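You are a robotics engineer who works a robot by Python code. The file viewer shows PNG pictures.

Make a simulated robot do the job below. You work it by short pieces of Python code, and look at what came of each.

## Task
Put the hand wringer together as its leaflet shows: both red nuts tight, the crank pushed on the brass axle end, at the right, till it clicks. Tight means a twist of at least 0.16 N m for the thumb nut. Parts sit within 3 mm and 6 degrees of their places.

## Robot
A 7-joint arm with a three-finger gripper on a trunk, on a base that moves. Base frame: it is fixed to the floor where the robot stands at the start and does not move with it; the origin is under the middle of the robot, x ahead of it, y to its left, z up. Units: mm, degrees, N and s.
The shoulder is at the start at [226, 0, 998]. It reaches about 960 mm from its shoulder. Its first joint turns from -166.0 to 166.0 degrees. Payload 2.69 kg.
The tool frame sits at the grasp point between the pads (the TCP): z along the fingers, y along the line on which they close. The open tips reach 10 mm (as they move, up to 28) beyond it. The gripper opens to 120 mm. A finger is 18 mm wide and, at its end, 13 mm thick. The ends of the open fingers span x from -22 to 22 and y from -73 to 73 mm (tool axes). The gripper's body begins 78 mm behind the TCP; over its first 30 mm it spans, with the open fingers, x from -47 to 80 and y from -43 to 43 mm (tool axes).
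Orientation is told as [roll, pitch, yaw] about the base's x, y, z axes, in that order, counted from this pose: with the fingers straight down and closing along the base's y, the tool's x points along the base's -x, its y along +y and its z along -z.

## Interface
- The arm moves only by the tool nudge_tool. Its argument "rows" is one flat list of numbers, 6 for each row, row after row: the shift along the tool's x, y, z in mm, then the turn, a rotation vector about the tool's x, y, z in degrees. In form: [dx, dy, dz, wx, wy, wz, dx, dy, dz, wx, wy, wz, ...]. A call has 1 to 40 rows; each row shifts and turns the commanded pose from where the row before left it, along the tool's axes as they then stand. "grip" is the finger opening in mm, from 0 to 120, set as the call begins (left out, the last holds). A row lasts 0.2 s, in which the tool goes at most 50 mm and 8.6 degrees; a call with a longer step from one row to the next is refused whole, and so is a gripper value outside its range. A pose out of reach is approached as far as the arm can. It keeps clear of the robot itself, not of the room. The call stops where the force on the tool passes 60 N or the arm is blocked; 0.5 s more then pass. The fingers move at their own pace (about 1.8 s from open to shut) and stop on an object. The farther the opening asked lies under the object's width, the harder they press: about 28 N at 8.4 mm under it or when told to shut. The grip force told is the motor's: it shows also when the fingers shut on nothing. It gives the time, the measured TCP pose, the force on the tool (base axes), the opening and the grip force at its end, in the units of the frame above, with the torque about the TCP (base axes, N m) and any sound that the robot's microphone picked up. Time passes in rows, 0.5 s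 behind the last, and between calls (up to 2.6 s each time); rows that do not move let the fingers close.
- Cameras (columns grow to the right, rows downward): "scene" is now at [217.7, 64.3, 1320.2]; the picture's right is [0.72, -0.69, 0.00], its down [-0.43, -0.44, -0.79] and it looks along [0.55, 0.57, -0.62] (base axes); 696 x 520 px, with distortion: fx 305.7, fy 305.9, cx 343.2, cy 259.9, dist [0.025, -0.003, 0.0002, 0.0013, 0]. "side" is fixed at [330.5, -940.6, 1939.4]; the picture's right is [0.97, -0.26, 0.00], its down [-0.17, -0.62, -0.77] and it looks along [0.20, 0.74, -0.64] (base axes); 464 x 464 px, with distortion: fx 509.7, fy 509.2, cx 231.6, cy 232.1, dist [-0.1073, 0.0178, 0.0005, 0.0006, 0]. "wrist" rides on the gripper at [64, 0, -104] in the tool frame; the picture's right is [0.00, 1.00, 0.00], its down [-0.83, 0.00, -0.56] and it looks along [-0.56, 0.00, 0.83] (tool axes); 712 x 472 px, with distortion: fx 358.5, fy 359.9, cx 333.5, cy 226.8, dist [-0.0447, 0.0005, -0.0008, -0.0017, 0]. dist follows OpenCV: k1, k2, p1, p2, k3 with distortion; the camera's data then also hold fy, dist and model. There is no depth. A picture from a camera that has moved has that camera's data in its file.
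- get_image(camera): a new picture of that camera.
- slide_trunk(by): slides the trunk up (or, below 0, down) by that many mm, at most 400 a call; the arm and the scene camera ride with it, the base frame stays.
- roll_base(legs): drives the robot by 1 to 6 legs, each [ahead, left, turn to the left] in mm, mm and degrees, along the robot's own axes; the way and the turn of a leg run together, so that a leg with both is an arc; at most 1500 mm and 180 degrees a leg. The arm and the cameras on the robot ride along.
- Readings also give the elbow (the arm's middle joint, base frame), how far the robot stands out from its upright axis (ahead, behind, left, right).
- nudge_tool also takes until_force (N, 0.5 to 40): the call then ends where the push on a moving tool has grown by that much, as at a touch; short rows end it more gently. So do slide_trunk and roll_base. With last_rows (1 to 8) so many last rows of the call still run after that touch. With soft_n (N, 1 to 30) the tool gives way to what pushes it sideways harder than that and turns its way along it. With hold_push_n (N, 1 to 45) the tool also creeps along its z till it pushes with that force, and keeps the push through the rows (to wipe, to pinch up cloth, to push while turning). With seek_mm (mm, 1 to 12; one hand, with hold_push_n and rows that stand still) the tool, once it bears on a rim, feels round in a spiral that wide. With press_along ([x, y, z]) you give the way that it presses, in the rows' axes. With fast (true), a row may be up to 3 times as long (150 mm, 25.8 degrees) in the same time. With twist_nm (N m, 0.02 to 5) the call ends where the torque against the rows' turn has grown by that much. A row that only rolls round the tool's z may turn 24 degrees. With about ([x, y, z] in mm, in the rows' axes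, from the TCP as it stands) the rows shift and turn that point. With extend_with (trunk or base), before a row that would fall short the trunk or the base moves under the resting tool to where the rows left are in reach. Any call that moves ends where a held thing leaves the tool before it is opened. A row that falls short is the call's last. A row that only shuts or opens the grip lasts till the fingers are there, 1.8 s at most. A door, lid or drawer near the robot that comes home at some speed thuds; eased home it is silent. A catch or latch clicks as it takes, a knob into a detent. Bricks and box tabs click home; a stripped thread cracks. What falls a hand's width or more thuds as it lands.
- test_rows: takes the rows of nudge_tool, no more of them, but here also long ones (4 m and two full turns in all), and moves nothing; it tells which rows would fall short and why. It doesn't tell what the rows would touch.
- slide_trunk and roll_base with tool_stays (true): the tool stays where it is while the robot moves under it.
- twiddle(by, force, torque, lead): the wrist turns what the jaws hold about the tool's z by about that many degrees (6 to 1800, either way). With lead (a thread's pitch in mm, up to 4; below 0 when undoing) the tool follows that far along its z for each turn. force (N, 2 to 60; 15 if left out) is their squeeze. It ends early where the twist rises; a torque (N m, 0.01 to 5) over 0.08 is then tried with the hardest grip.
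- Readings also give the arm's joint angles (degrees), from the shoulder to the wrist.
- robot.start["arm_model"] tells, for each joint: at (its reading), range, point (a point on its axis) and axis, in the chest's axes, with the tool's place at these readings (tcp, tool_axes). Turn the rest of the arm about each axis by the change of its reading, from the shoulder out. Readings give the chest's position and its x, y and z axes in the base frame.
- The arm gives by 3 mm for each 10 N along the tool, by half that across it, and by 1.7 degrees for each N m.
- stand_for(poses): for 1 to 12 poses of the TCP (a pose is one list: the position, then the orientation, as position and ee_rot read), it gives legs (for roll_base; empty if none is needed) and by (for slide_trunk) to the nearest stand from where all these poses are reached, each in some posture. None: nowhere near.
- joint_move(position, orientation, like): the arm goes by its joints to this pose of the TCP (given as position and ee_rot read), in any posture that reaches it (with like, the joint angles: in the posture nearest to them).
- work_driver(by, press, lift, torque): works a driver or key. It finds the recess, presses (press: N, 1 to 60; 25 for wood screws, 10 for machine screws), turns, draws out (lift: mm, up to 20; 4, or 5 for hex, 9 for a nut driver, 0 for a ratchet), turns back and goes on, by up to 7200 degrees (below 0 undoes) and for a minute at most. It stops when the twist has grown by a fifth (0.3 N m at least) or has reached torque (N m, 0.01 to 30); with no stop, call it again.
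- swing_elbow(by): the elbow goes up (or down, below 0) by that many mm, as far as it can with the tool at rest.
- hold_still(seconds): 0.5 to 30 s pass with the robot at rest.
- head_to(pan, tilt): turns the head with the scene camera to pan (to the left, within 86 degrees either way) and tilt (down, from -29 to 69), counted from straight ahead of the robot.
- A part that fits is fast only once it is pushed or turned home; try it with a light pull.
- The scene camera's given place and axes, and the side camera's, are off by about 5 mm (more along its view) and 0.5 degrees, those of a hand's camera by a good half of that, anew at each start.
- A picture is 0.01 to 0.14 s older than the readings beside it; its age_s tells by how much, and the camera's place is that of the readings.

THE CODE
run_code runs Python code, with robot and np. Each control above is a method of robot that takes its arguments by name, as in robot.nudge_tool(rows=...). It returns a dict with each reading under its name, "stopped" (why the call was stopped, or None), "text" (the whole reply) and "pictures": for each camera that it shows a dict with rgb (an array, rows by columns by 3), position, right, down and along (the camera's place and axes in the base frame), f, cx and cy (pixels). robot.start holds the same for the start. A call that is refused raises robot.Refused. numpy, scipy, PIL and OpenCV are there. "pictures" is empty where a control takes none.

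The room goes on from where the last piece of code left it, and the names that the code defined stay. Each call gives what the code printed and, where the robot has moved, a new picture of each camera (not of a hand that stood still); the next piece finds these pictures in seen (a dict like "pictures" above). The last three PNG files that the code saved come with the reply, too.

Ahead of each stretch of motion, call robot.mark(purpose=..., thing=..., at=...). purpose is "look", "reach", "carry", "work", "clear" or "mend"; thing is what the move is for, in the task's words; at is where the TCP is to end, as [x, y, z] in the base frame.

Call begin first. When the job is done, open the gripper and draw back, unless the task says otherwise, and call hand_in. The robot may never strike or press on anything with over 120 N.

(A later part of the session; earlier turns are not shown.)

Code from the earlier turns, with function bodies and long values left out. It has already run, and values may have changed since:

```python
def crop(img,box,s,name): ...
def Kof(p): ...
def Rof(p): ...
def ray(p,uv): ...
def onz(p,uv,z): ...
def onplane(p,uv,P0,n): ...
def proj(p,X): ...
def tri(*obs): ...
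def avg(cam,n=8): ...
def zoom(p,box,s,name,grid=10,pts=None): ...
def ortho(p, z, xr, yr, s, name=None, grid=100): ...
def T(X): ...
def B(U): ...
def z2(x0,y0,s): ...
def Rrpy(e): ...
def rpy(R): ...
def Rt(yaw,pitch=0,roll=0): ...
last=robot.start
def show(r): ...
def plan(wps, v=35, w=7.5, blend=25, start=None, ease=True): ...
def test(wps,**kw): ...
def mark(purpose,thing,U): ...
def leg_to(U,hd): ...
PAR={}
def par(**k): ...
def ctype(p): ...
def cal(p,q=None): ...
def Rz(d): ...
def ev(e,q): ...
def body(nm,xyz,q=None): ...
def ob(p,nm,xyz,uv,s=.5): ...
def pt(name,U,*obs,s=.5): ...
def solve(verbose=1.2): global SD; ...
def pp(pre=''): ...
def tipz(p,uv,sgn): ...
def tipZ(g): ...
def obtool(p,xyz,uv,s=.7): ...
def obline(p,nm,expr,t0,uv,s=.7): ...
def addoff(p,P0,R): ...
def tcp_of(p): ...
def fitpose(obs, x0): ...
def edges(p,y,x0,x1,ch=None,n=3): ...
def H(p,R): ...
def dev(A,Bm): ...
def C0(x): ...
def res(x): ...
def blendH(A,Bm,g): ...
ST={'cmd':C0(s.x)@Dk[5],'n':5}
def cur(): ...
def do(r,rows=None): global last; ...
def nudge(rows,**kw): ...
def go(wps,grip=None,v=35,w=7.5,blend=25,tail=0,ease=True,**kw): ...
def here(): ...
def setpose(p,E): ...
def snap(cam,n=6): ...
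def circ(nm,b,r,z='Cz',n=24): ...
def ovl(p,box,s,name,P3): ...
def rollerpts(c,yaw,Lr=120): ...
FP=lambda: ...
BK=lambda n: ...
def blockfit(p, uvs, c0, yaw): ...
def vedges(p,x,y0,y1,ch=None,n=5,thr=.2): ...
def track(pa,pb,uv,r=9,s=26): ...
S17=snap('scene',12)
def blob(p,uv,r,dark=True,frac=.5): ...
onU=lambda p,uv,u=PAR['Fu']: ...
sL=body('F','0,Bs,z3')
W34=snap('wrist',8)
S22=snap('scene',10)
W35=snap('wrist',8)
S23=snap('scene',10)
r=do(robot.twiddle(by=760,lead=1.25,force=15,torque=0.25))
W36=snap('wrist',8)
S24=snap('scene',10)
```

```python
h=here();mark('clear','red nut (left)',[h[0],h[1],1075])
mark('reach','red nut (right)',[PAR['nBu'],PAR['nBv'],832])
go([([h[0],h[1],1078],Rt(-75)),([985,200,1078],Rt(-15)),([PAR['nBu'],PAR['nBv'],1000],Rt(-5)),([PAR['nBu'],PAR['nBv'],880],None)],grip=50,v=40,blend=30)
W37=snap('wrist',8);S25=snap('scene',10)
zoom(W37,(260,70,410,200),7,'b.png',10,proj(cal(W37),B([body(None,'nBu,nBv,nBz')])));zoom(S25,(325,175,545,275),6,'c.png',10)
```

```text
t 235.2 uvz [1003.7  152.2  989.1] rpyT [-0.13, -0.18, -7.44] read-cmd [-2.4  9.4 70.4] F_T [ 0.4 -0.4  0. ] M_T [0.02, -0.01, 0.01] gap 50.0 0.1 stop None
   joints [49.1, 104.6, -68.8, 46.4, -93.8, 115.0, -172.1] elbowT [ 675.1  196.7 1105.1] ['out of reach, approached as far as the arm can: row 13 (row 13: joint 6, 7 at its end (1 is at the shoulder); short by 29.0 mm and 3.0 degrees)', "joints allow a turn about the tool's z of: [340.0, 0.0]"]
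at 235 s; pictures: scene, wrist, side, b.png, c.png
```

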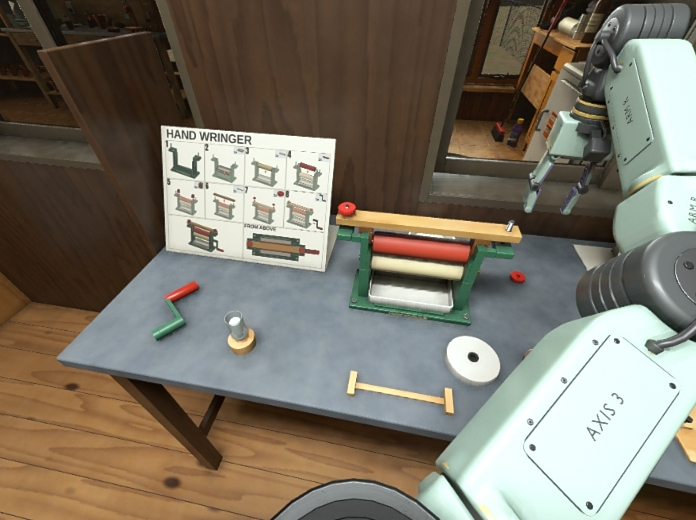

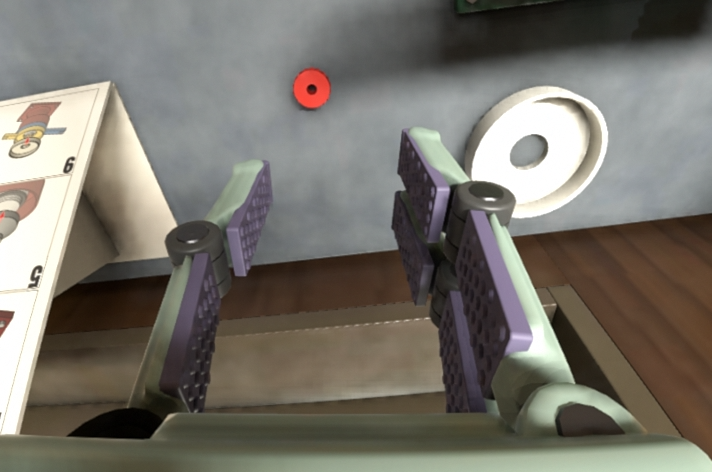

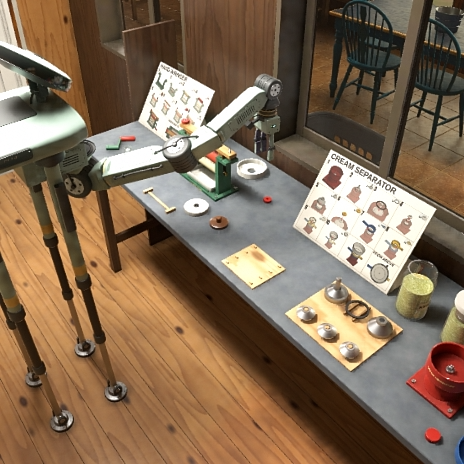

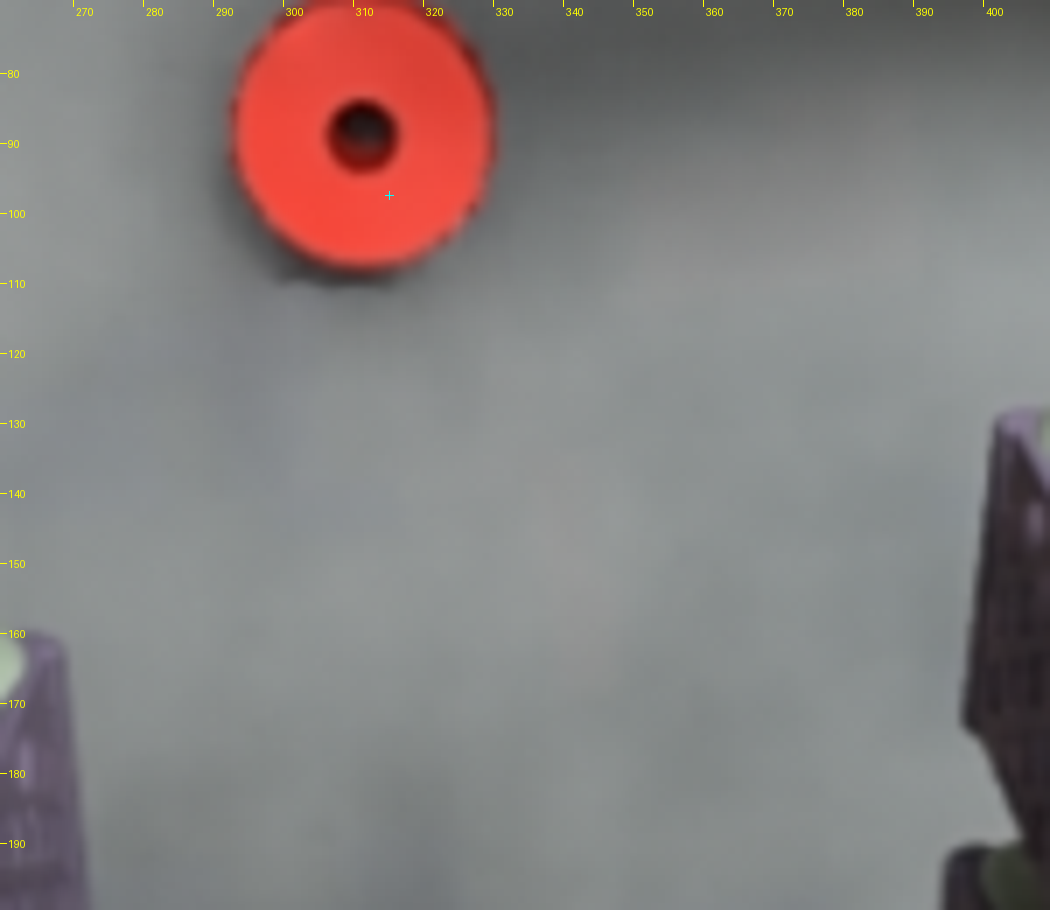

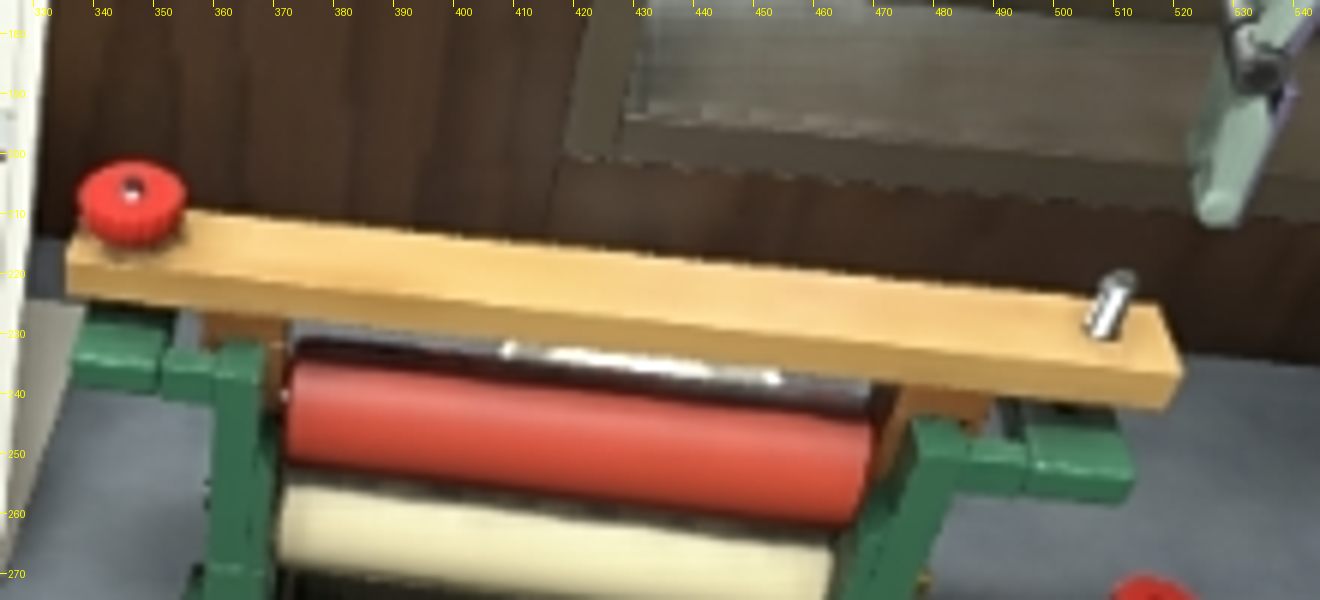

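```python
_do=do
def do(r,rows=None):
    if 'out of reach' in r['text']: rows=None
    return _do(r,rows)
p=robot.get_image(camera='wrist')['pictures']['wrist']
ST['cmd']=blendH(H(np.array(last['position']),Rrpy(last['ee_rot'])),H(*tcp_of(p)),.5);ST['n']=1;ST['est']=ST['cmd'].copy()
W37=snap('wrist');nB=T(onz(cal(W37),(311.3,89),814.3));print(here(),nB)
print(robot.test_rows(rows=[0.]*6)['text'])
test([([nB[0],nB[1],900],Rt(-32)),([nB[0],nB[1],832],None)])
go([([nB[0],nB[1],892],Rt(-32))],v=28)
W38=snap('wrist',8)
zoom(W38,(260,70,410,200),7,'b.png',10,proj(cal(W38),B([nB])))
```

```text
[1002.7  156.5 1020.7] [1006.7  136.9  814.3]
every row is in reach
every row is in reach
t 236.7 uvz [1006.   137.9  892.7] rpyT [-0.14, 0.11, -31.77] read-cmd [-0.5  0.7  0.5] F_T [-0.1  0.5  0.4] M_T [-0.01, 0.04, 0.01] gap 50.0 0.1 stop None
   joints [55.8, 96.6, -79.1, 57.3, -90.4, 103.0, -145.6] elbowT [ 657.8  159.1 1048.1] ["joints allow a turn about the tool's z of: [310.0, -20.0]"]
at 237 s; pictures: scene, wrist, side, b.png
```

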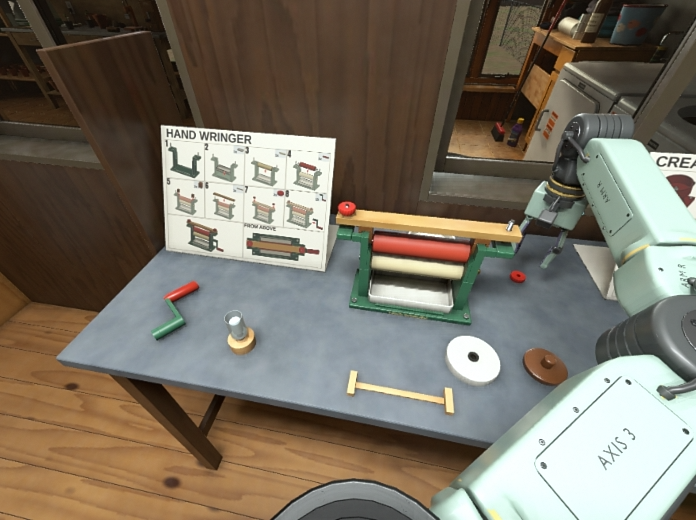

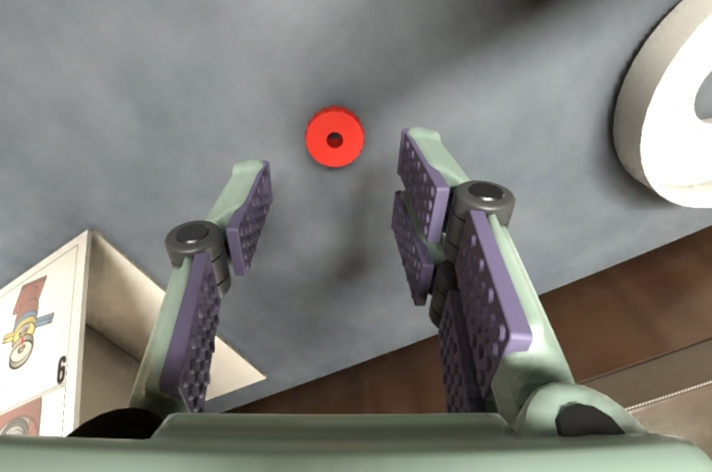

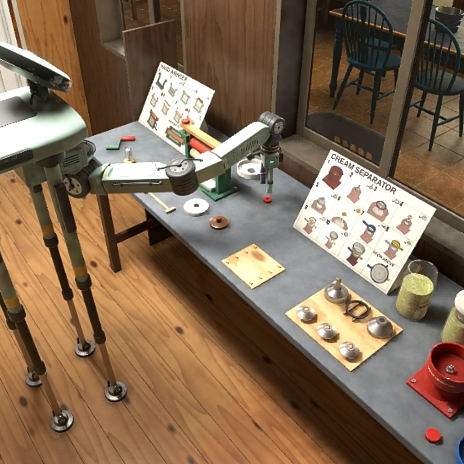

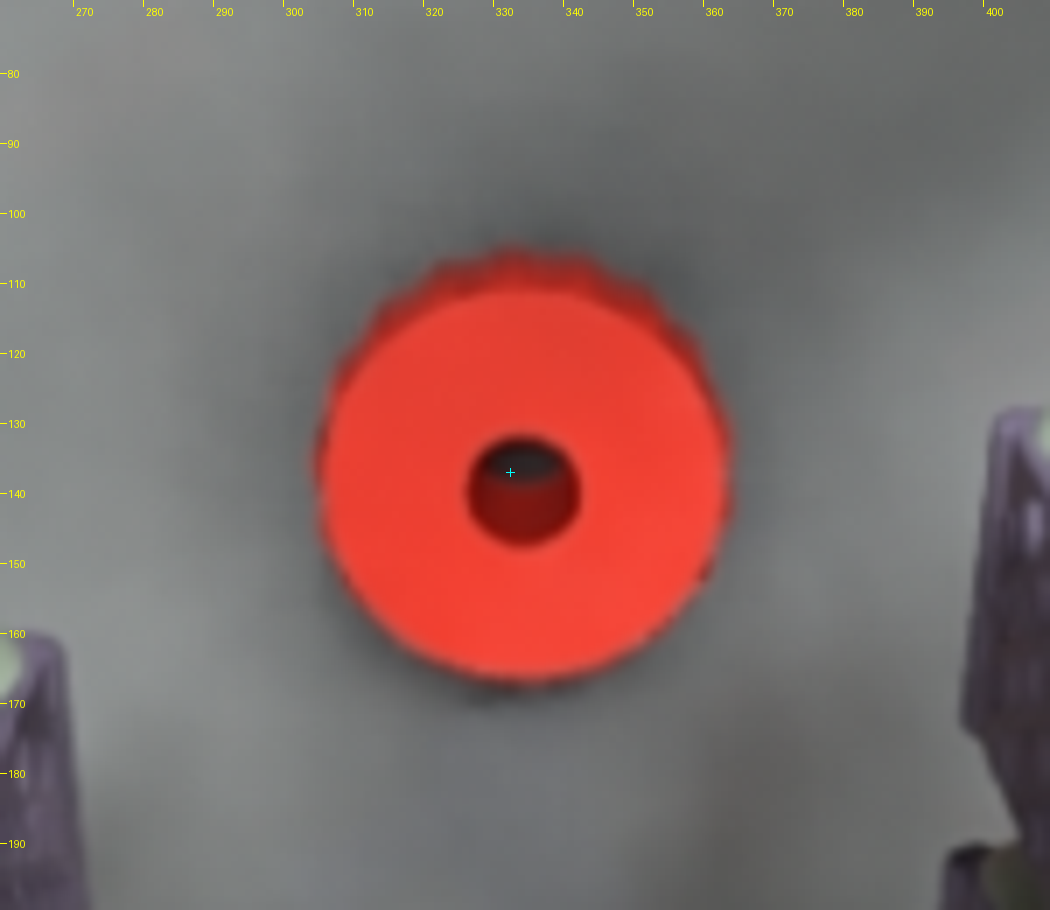

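```python
nB=T(onz(cal(W38),(334.5,139.7),814.3));print(nB)
go([([nB[0],nB[1],831.8],Rt(-32))],v=22)
nudge([0]*6,grip=22)
W39=snap('wrist');zB=T(ST['est'][:3,3])[2]
sR=body('F','0,-Bs,z3');print(sR,zB)
wp=[([nB[0],nB[1],900],None),([965,160,1066],Rt(-25)),([sR[0],sR[1],1074],Rt(-8)),([sR[0],sR[1],1064],None)]
t_=robot.test_rows(rows=plan([(B(p),R) for p,R in wp],v=33,blend=15))['text'];print(t_)
if t_.startswith('every'):
    mark('carry','red nut (right)',[sR[0],sR[1],1051])
    go(wp,v=33,blend=15)
    W40=snap('wrist',8);S26=snap('scene',10)
    zoom(W40,(240,90,430,260),6,'a.png',10,proj(cal(W40),B([sR,sR-[0,0,17]])));zoom(S26,(480,180,550,260),12,'b.png',5)
```

```text
[1008.5  137.1  814.3]
t 238.0 uvz [1009.2  138.9  833.1] rpyT [0.08, -0.09, -32.01] read-cmd [0.7 1.7 1.2] F_T [0.2 0.1 1.1] M_T [0.01, 0.02, 0.01] gap 50.0 0.0 stop None
   joints [56.9, 92.0, -81.6, 60.1, -92.5, 98.1, -144.3] elbowT [ 650.8  152.6 1018.5] ["joints allow a turn about the tool's z of: [320.0, -20.0]"]
t 238.9 uvz [1009.2  138.9  833. ] rpyT [0.08, -0.12, -32.01] read-cmd [0.6 1.7 1.1] F_T [ 0.4 -1.2 -0.2] M_T [-0.03, -0.01, 0.03] gap 31.3 23.4 stop None
   joints [56.9, 91.9, -81.6, 60.1, -92.5, 98.1, -144.3] elbowT [ 649.5  147.6 1018.8] ['mean force: [0.1, -0.08, 0.07]', "joints allow a turn about the tool's z of: [320.0, -20.0]"]
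[ 909.3  241.9 1021.2] 833.0384364822892
every row is in reach
t 241.9 uvz [ 909.1  241.  1064.3] rpyT [0.2, 0.06, -7.79] read-cmd [-0.2 -1.   0.3] F_T [ 0.3 -0.   0. ] M_T [0.03, -0.01, 0.01] gap 31.3 23.6 stop None
   joints [64.3, 110.5, -67.7, 78.3, -72.3, 114.7, -149.7] elbowT [ 600.9  146.  1138.6] ["joints allow a turn about the tool's z of: [130.0, -20.0]"]
at 242 s; pictures: scene, wrist, side, a.png, b.png
```

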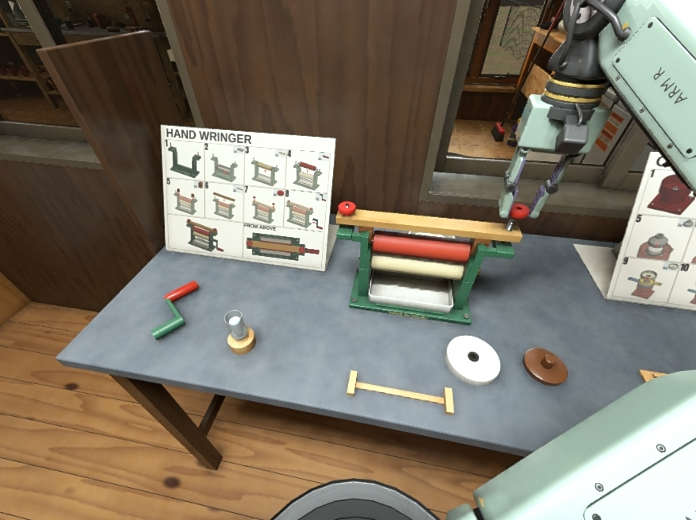

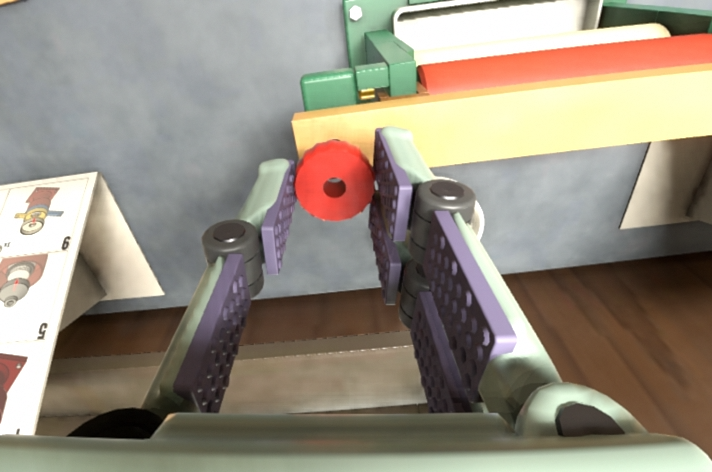

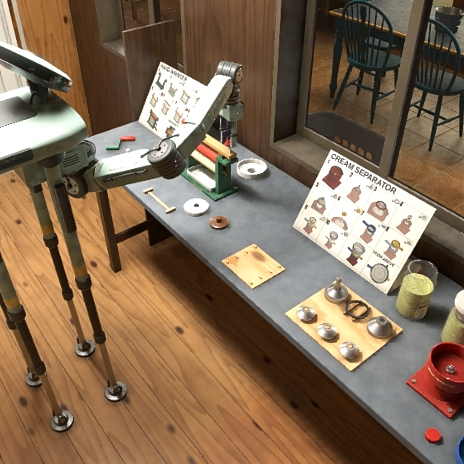

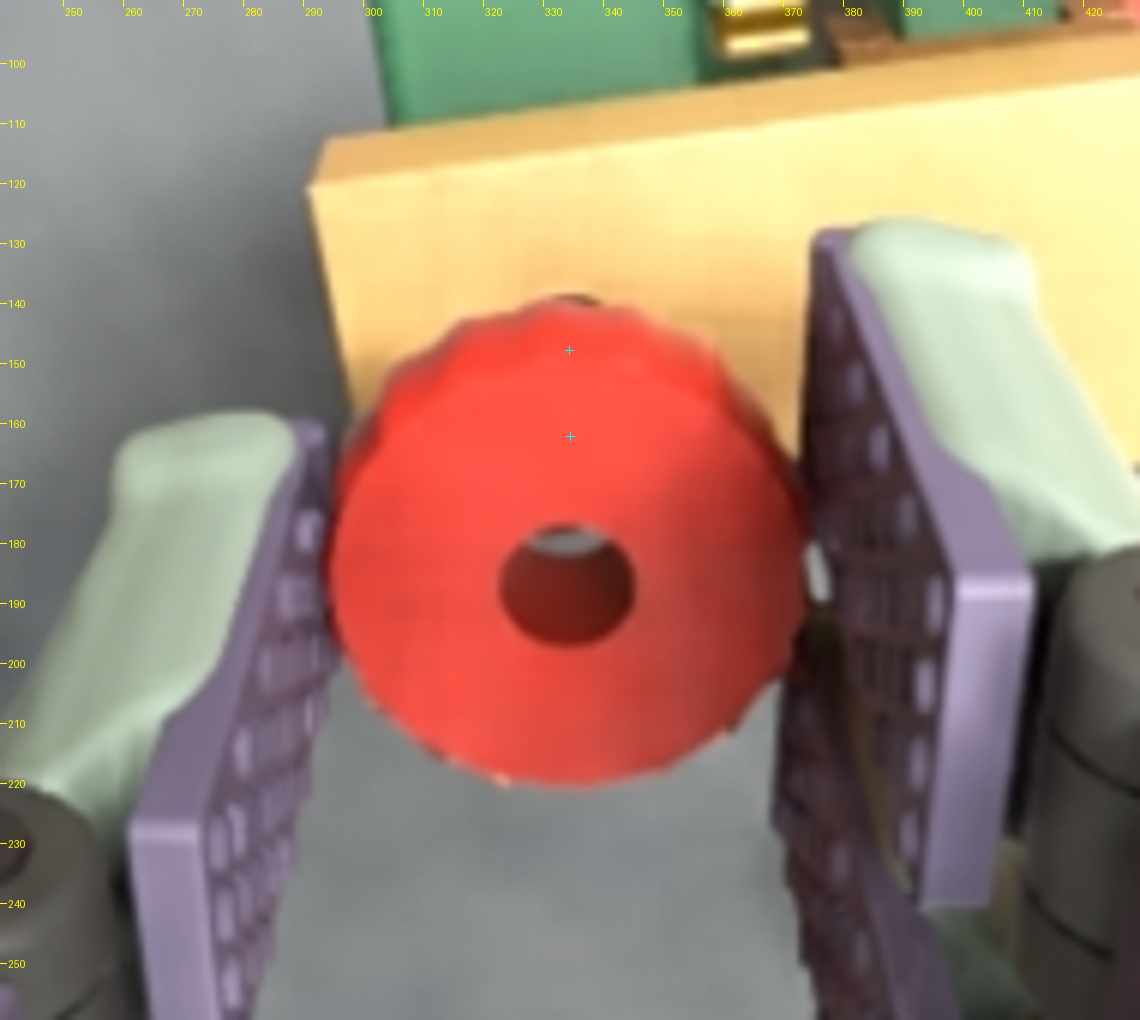

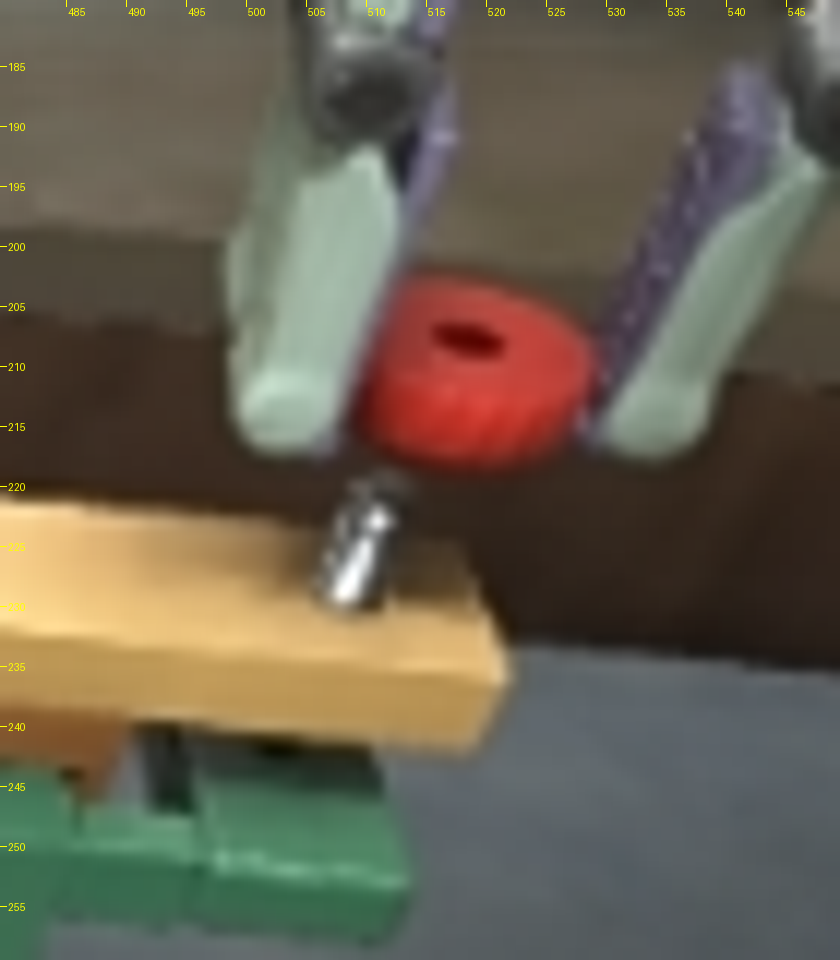

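```python
E=ST['est'];tc=T(E[:3,3]);ztop=tc[2]-(zB-814.5);cw=cal(W40)
nc=T(onz(cw,(334.1,187.1),ztop));xh=T(E[:3,0])
sh=T(onz(cw,(334.4,138.3),1003.6))-4.7*xh
print('tcp',tc,'nut',nc,'in tool',E[:3,:3].T@B(nc-tc),'hole',sh,'scene nut',onU(S26,z2(480,180,12)(468,340)),'scene stud',onU(S17,(511.9,220.7)))
d=np.r_[(sh-nc)[:2]*.4+(sR-nc)[:2]*.6,0];print(d)
assert np.abs(d).max()<2
h=here()
go([(h+d+[0,0,-3],None),([h[0]+d[0],h[1]+d[1],1038],None)],v=2.5,blend=1,ease=False,until_force=4)
W41=snap('wrist',8);zoom(W41,(240,90,430,260),6,'a.png',10)
```

```text
tcp [ 909.1  241.  1064.3] nut [ 908.9  241.6 1045.7] in tool [ 0.3  0.5 18.5] hole [ 909.4  241.9 1003.6] scene nut [ 908.9  239.6 1045.4] scene stud [ 908.9  240.8 1020.8]
[0.5 0.3 0. ]
t 243.8 uvz [ 910.5  240.9 1053. ] rpyT [0.26, 0.02, -7.68] read-cmd [0. 0. 0.] F_T [0.6 0.5 0.3] M_T [0.05, -0.03, 0.0] gap 31.3 23.5 stop stopped in row 7: the force on the tool changed by as much as was asked; the commanded pose now lies on the row's line, as far along as the tool got
   joints [64.7, 109.5, -68.2, 79.8, -72.7, 113.8, -149.1] elbowT [ 595.7  145.  1130.5] ["joints allow a turn about the tool's z of: [140.0, -20.0]", "stopped in row 7: the force on the tool changed by as much as was asked; the commanded pose now lies on the row's line, as far along as the tool got"]
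at 244 s; pictures: scene, wrist, side, a.png
```

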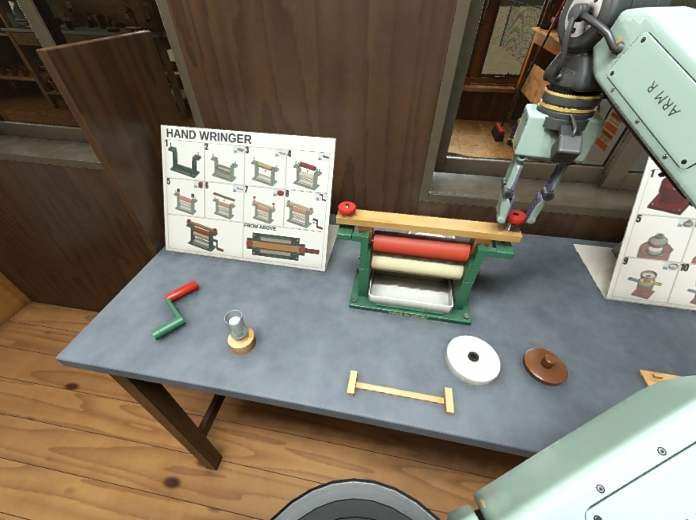

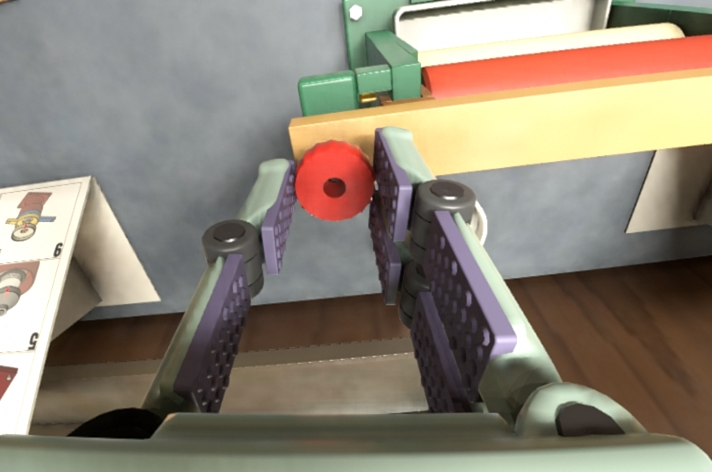

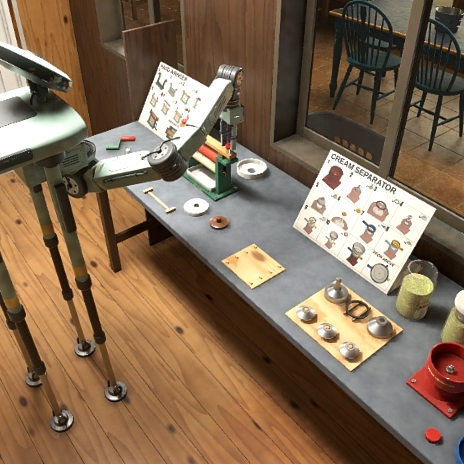

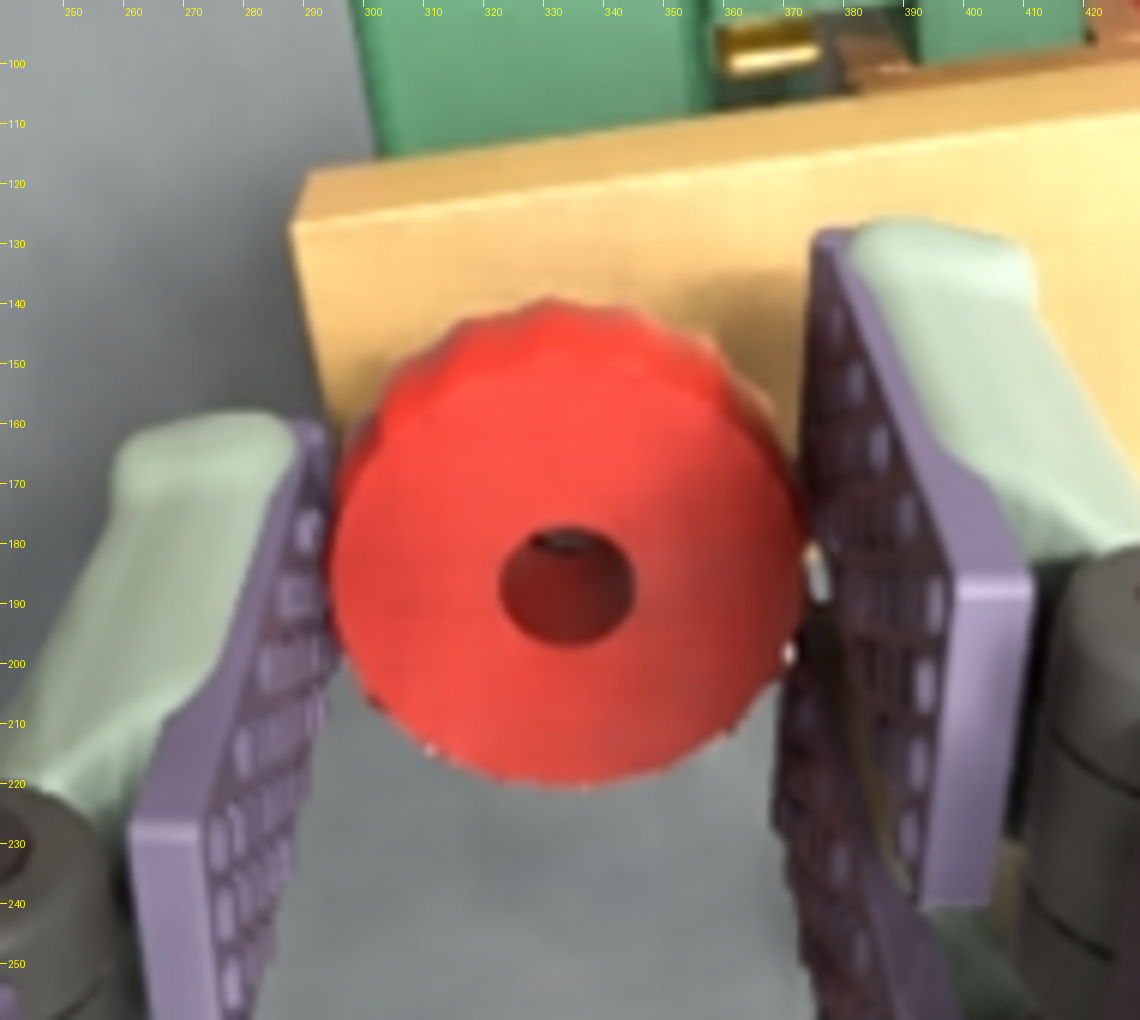

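```python
n=0
for m in (13,12,11,10,8,6,5):
    t_=robot.test_rows(rows=[0,0,1.,0,0,24.]*m)['text'];print(m,t_)
    if t_.startswith('every'): n=m;break
mark('work','red nut (right)',[sR[0],sR[1],1036])
r=nudge([0,0,0,0,0,24]*n,hold_push_n=5,twist_nm=0.1)
W42=snap('wrist',8);zoom(W42,(240,90,430,260),6,'a.png',10)
```

```text
13 every row is in reach
t 247.4 uvz [ 909.7  241.6 1041.4] rpyT [0.01, -0.38, 39.86] read-cmd [0. 0. 0.] F_T [2.3 1.8 3.7] M_T [-0.03, -0.16, 0.0] gap 31.3 22.7 stop None
   joints [69.4, 125.1, -86.6, 81.7, -55.3, 97.3, 156.4] elbowT [ 560.2  168.7 1209.7] ["joints allow a turn about the tool's z of: [0.0, -330.0]"]
at 247 s; pictures: scene, wrist, side, a.png
```

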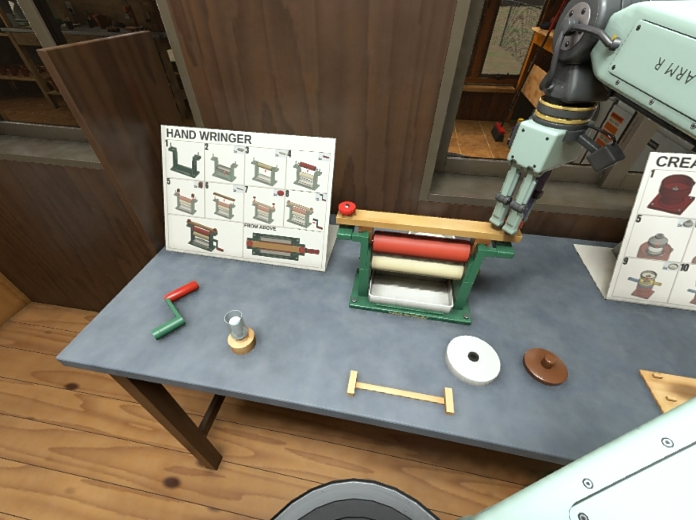

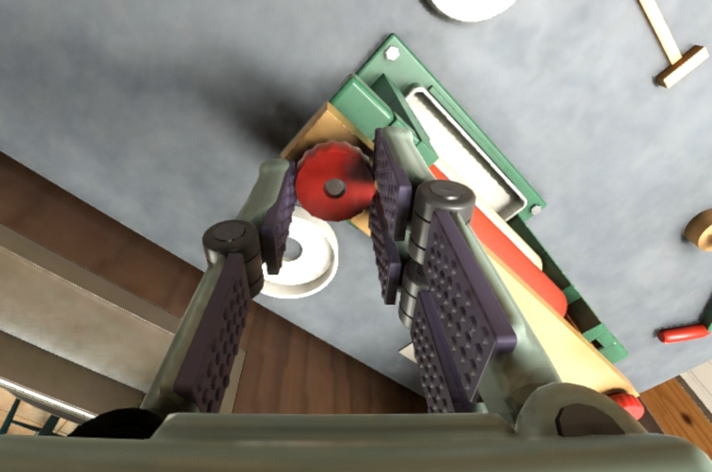

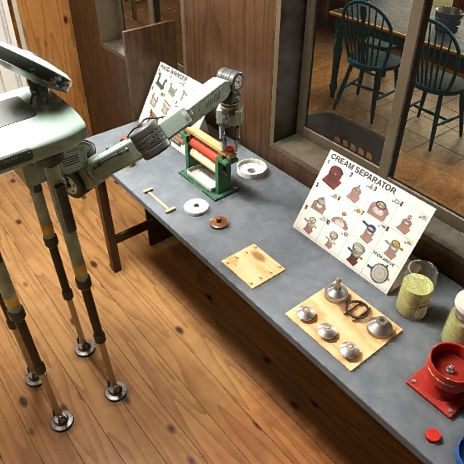

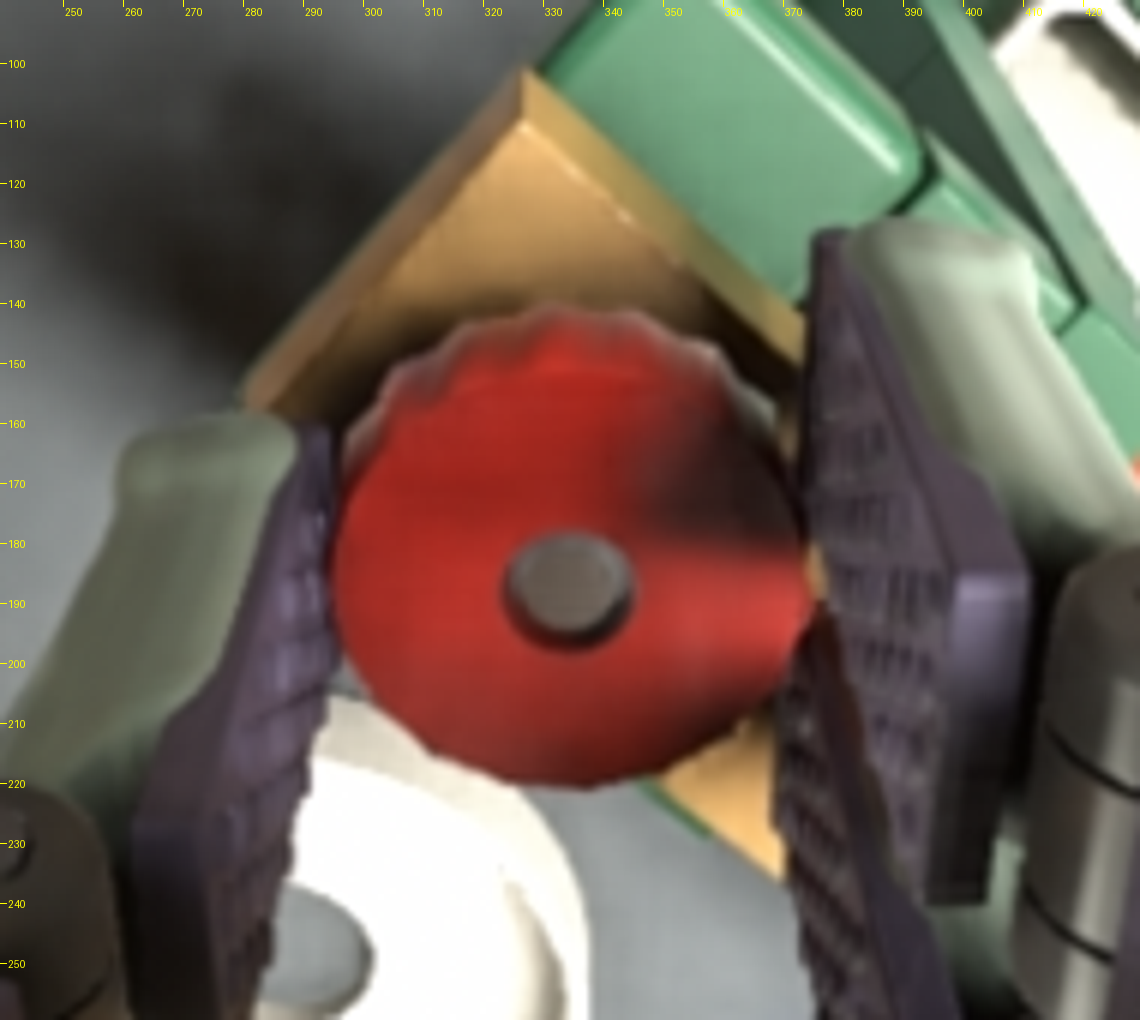

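```python
r=do(robot.twiddle(by=1700,lead=1.25,force=15,torque=0.25));print(r['text'])
W43=snap('wrist',8);S27=snap('scene',10)
zoom(W43,(240,90,430,260),6,'a.png',10);zoom(S27,(325,175,545,275),6,'b.png',10)
```

```text
t 316.3 uvz [ 909.   243.5 1038.4] rpyT [-0.09, 0.69, -90.06] read-cmd [0. 0. 0.] F_T [ 0.9 -0.2  0.2] M_T [0.0, -0.02, -0.02] gap 46.7 0.1 stop None
   joints [64.4, 105.7, -65.9, 81.9, -75.6, 115.1, -65.2] elbowT [ 601.8  139.6 1113.4] ['mean force: [-0.01, 0.39, -0.07]', 'fingers rolled: 670.0', 'strokes: 6']
t: 316.3
position: [743.5, 575.5, 1039.1]
ee_rot: [-0.1, 0.7, -67.4]
force: [0.9, 0.2, 0.2]
mean force: [-0.01, 0.39, -0.07]
wrist_torque: [0.01, -0.02, -0.02]
finger_gap: 46.7
finger_force: 0.1
joint angles: [64.4, 105.7, -65.9, 81.9, -75.6, 115.1, -65.2]
elbow: [501.3, 361.0, 1113.4]
trunk travel left (down, up): [-578.0, 35.0]
robot x, y, heading: [14.8, 473.1, 23.4]
stands out: [760.0, 306.0, 306.0, 359.0]
chest position: [131.7, 520.7, 1001.9]
chest axes: [[0.9187, 0.395, 0.0], [-0.395, 0.9187, 0.0], [0.0, 0.0, 1.0]]
head pan, tilt: [10.1, 41.9]
fingers rolled: 670.0
strokes: 6
at 316 s; pictures: scene, wrist, side, a.png, b.png
```

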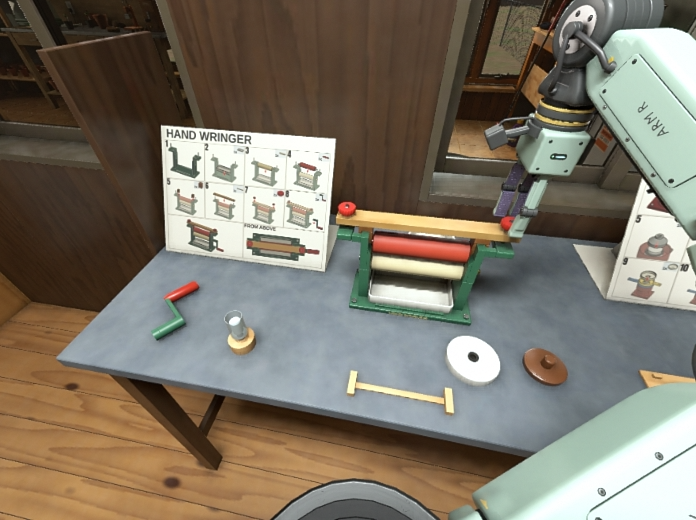

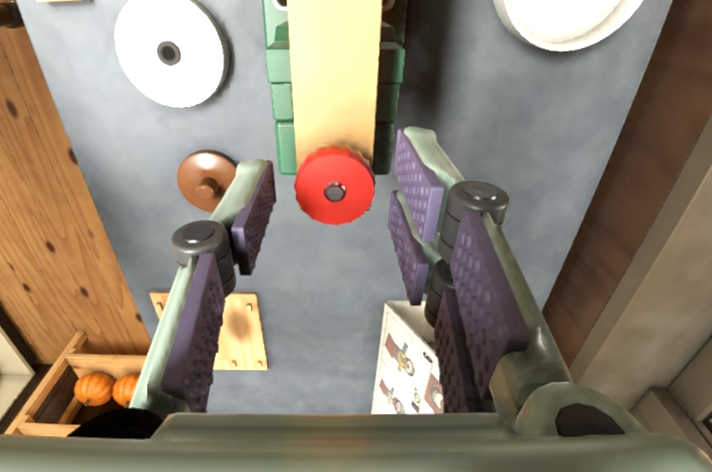

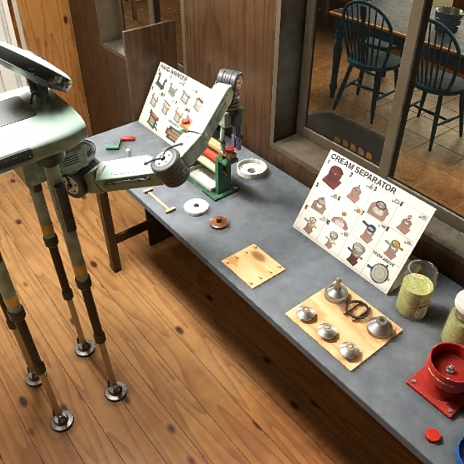

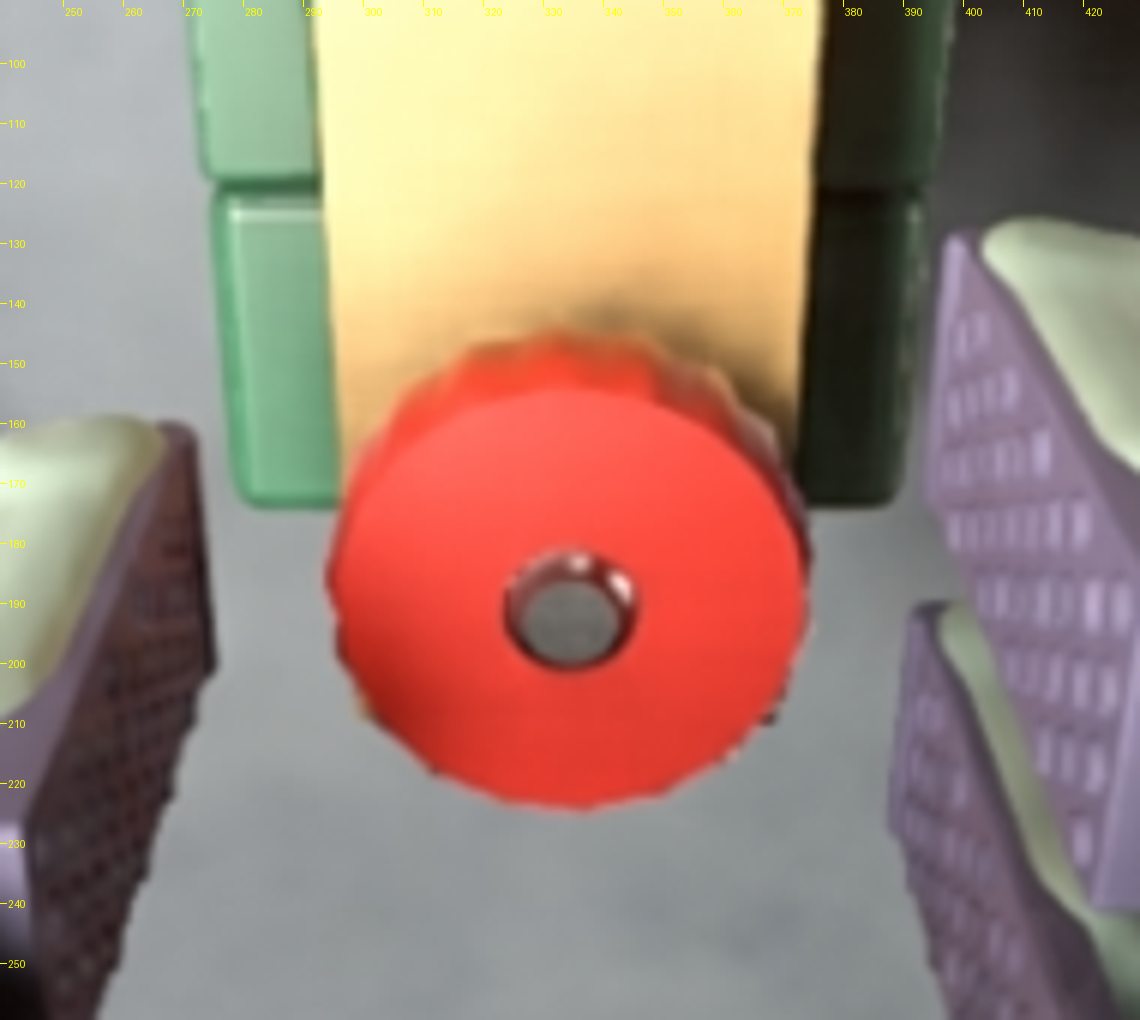

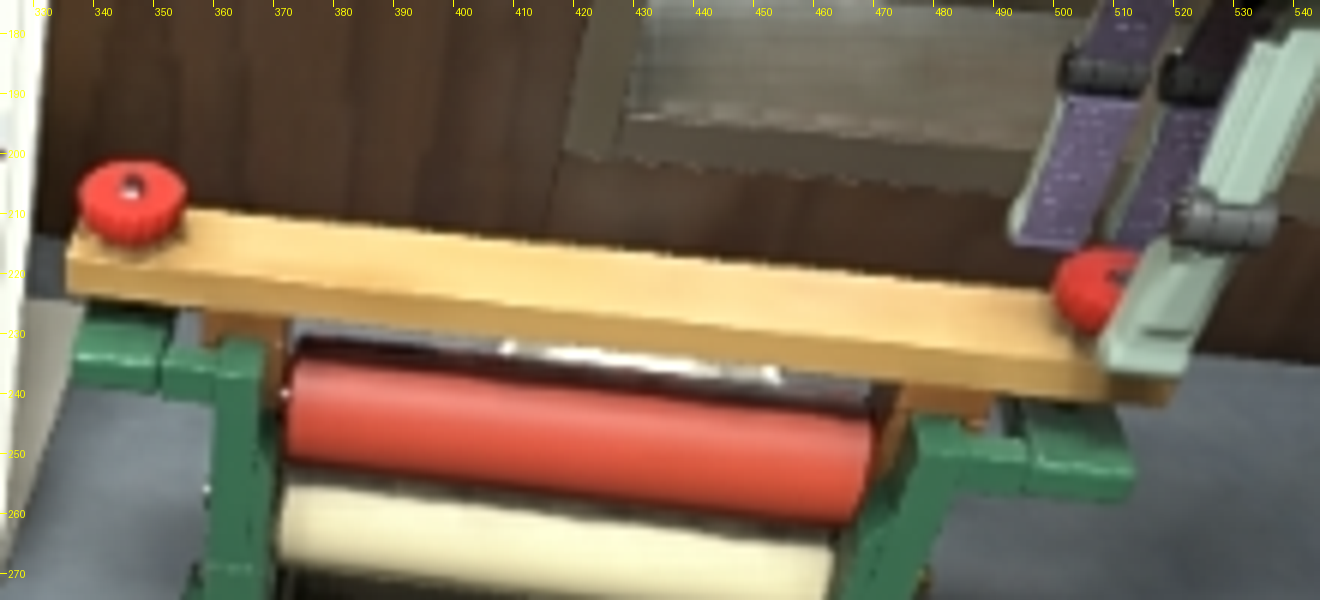

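```python
r=do(robot.twiddle(by=900,lead=1.25,force=15,torque=0.25));print(r['text'])
W44=snap('wrist',8);S28=snap('scene',10)
zoom(W44,(240,90,430,260),6,'a.png',10);zoom(S28,(325,175,545,275),6,'b.png',10)
```

```text
t 371.4 uvz [ 908.7  242.9 1037.6] rpyT [0.5, 1.09, -68.79] read-cmd [0. 0. 0.] F_T [ 0.6  0.9 -0.9] M_T [0.01, 0.02, -0.03] gap 45.8 0.1 stop the twist at the wrist rose to the torque asked for
   joints [64.2, 104.5, -64.7, 82.0, -76.5, 115.8, -86.1] elbowT [ 601.4  137.8 1108.6] ['mean force: [-0.05, 0.09, -0.01]', 'fingers rolled: 574.0', 'strokes: 7', 'stopped: the twist at the wrist rose to the torque asked for']
t: 371.4
position: [744.3, 574.5, 1036.7]
ee_rot: [0.5, 1.1, -46.1]
force: [0.2, 1.1, -0.9]
mean force: [-0.05, 0.09, -0.01]
wrist_torque: [0.0, 0.02, -0.03]
finger_gap: 45.8
finger_force: 0.1
joint angles: [64.2, 104.5, -64.7, 82.0, -76.5, 115.8, -86.1]
elbow: [501.6, 359.2, 1108.6]
trunk travel left (down, up): [-578.0, 35.0]
robot x, y, heading: [14.8, 473.1, 23.4]
stands out: [760.0, 306.0, 306.0, 359.0]
chest position: [131.7, 520.7, 1001.6]
chest axes: [[0.9187, 0.395, 0.0], [-0.395, 0.9187, 0.0], [0.0, 0.0, 1.0]]
head pan, tilt: [10.1, 41.9]
fingers rolled: 574.0
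strokes: 7
stopped: the twist at the wrist rose to the torque asked for
at 371 s; pictures: scene, wrist, side, a.png, b.png
```

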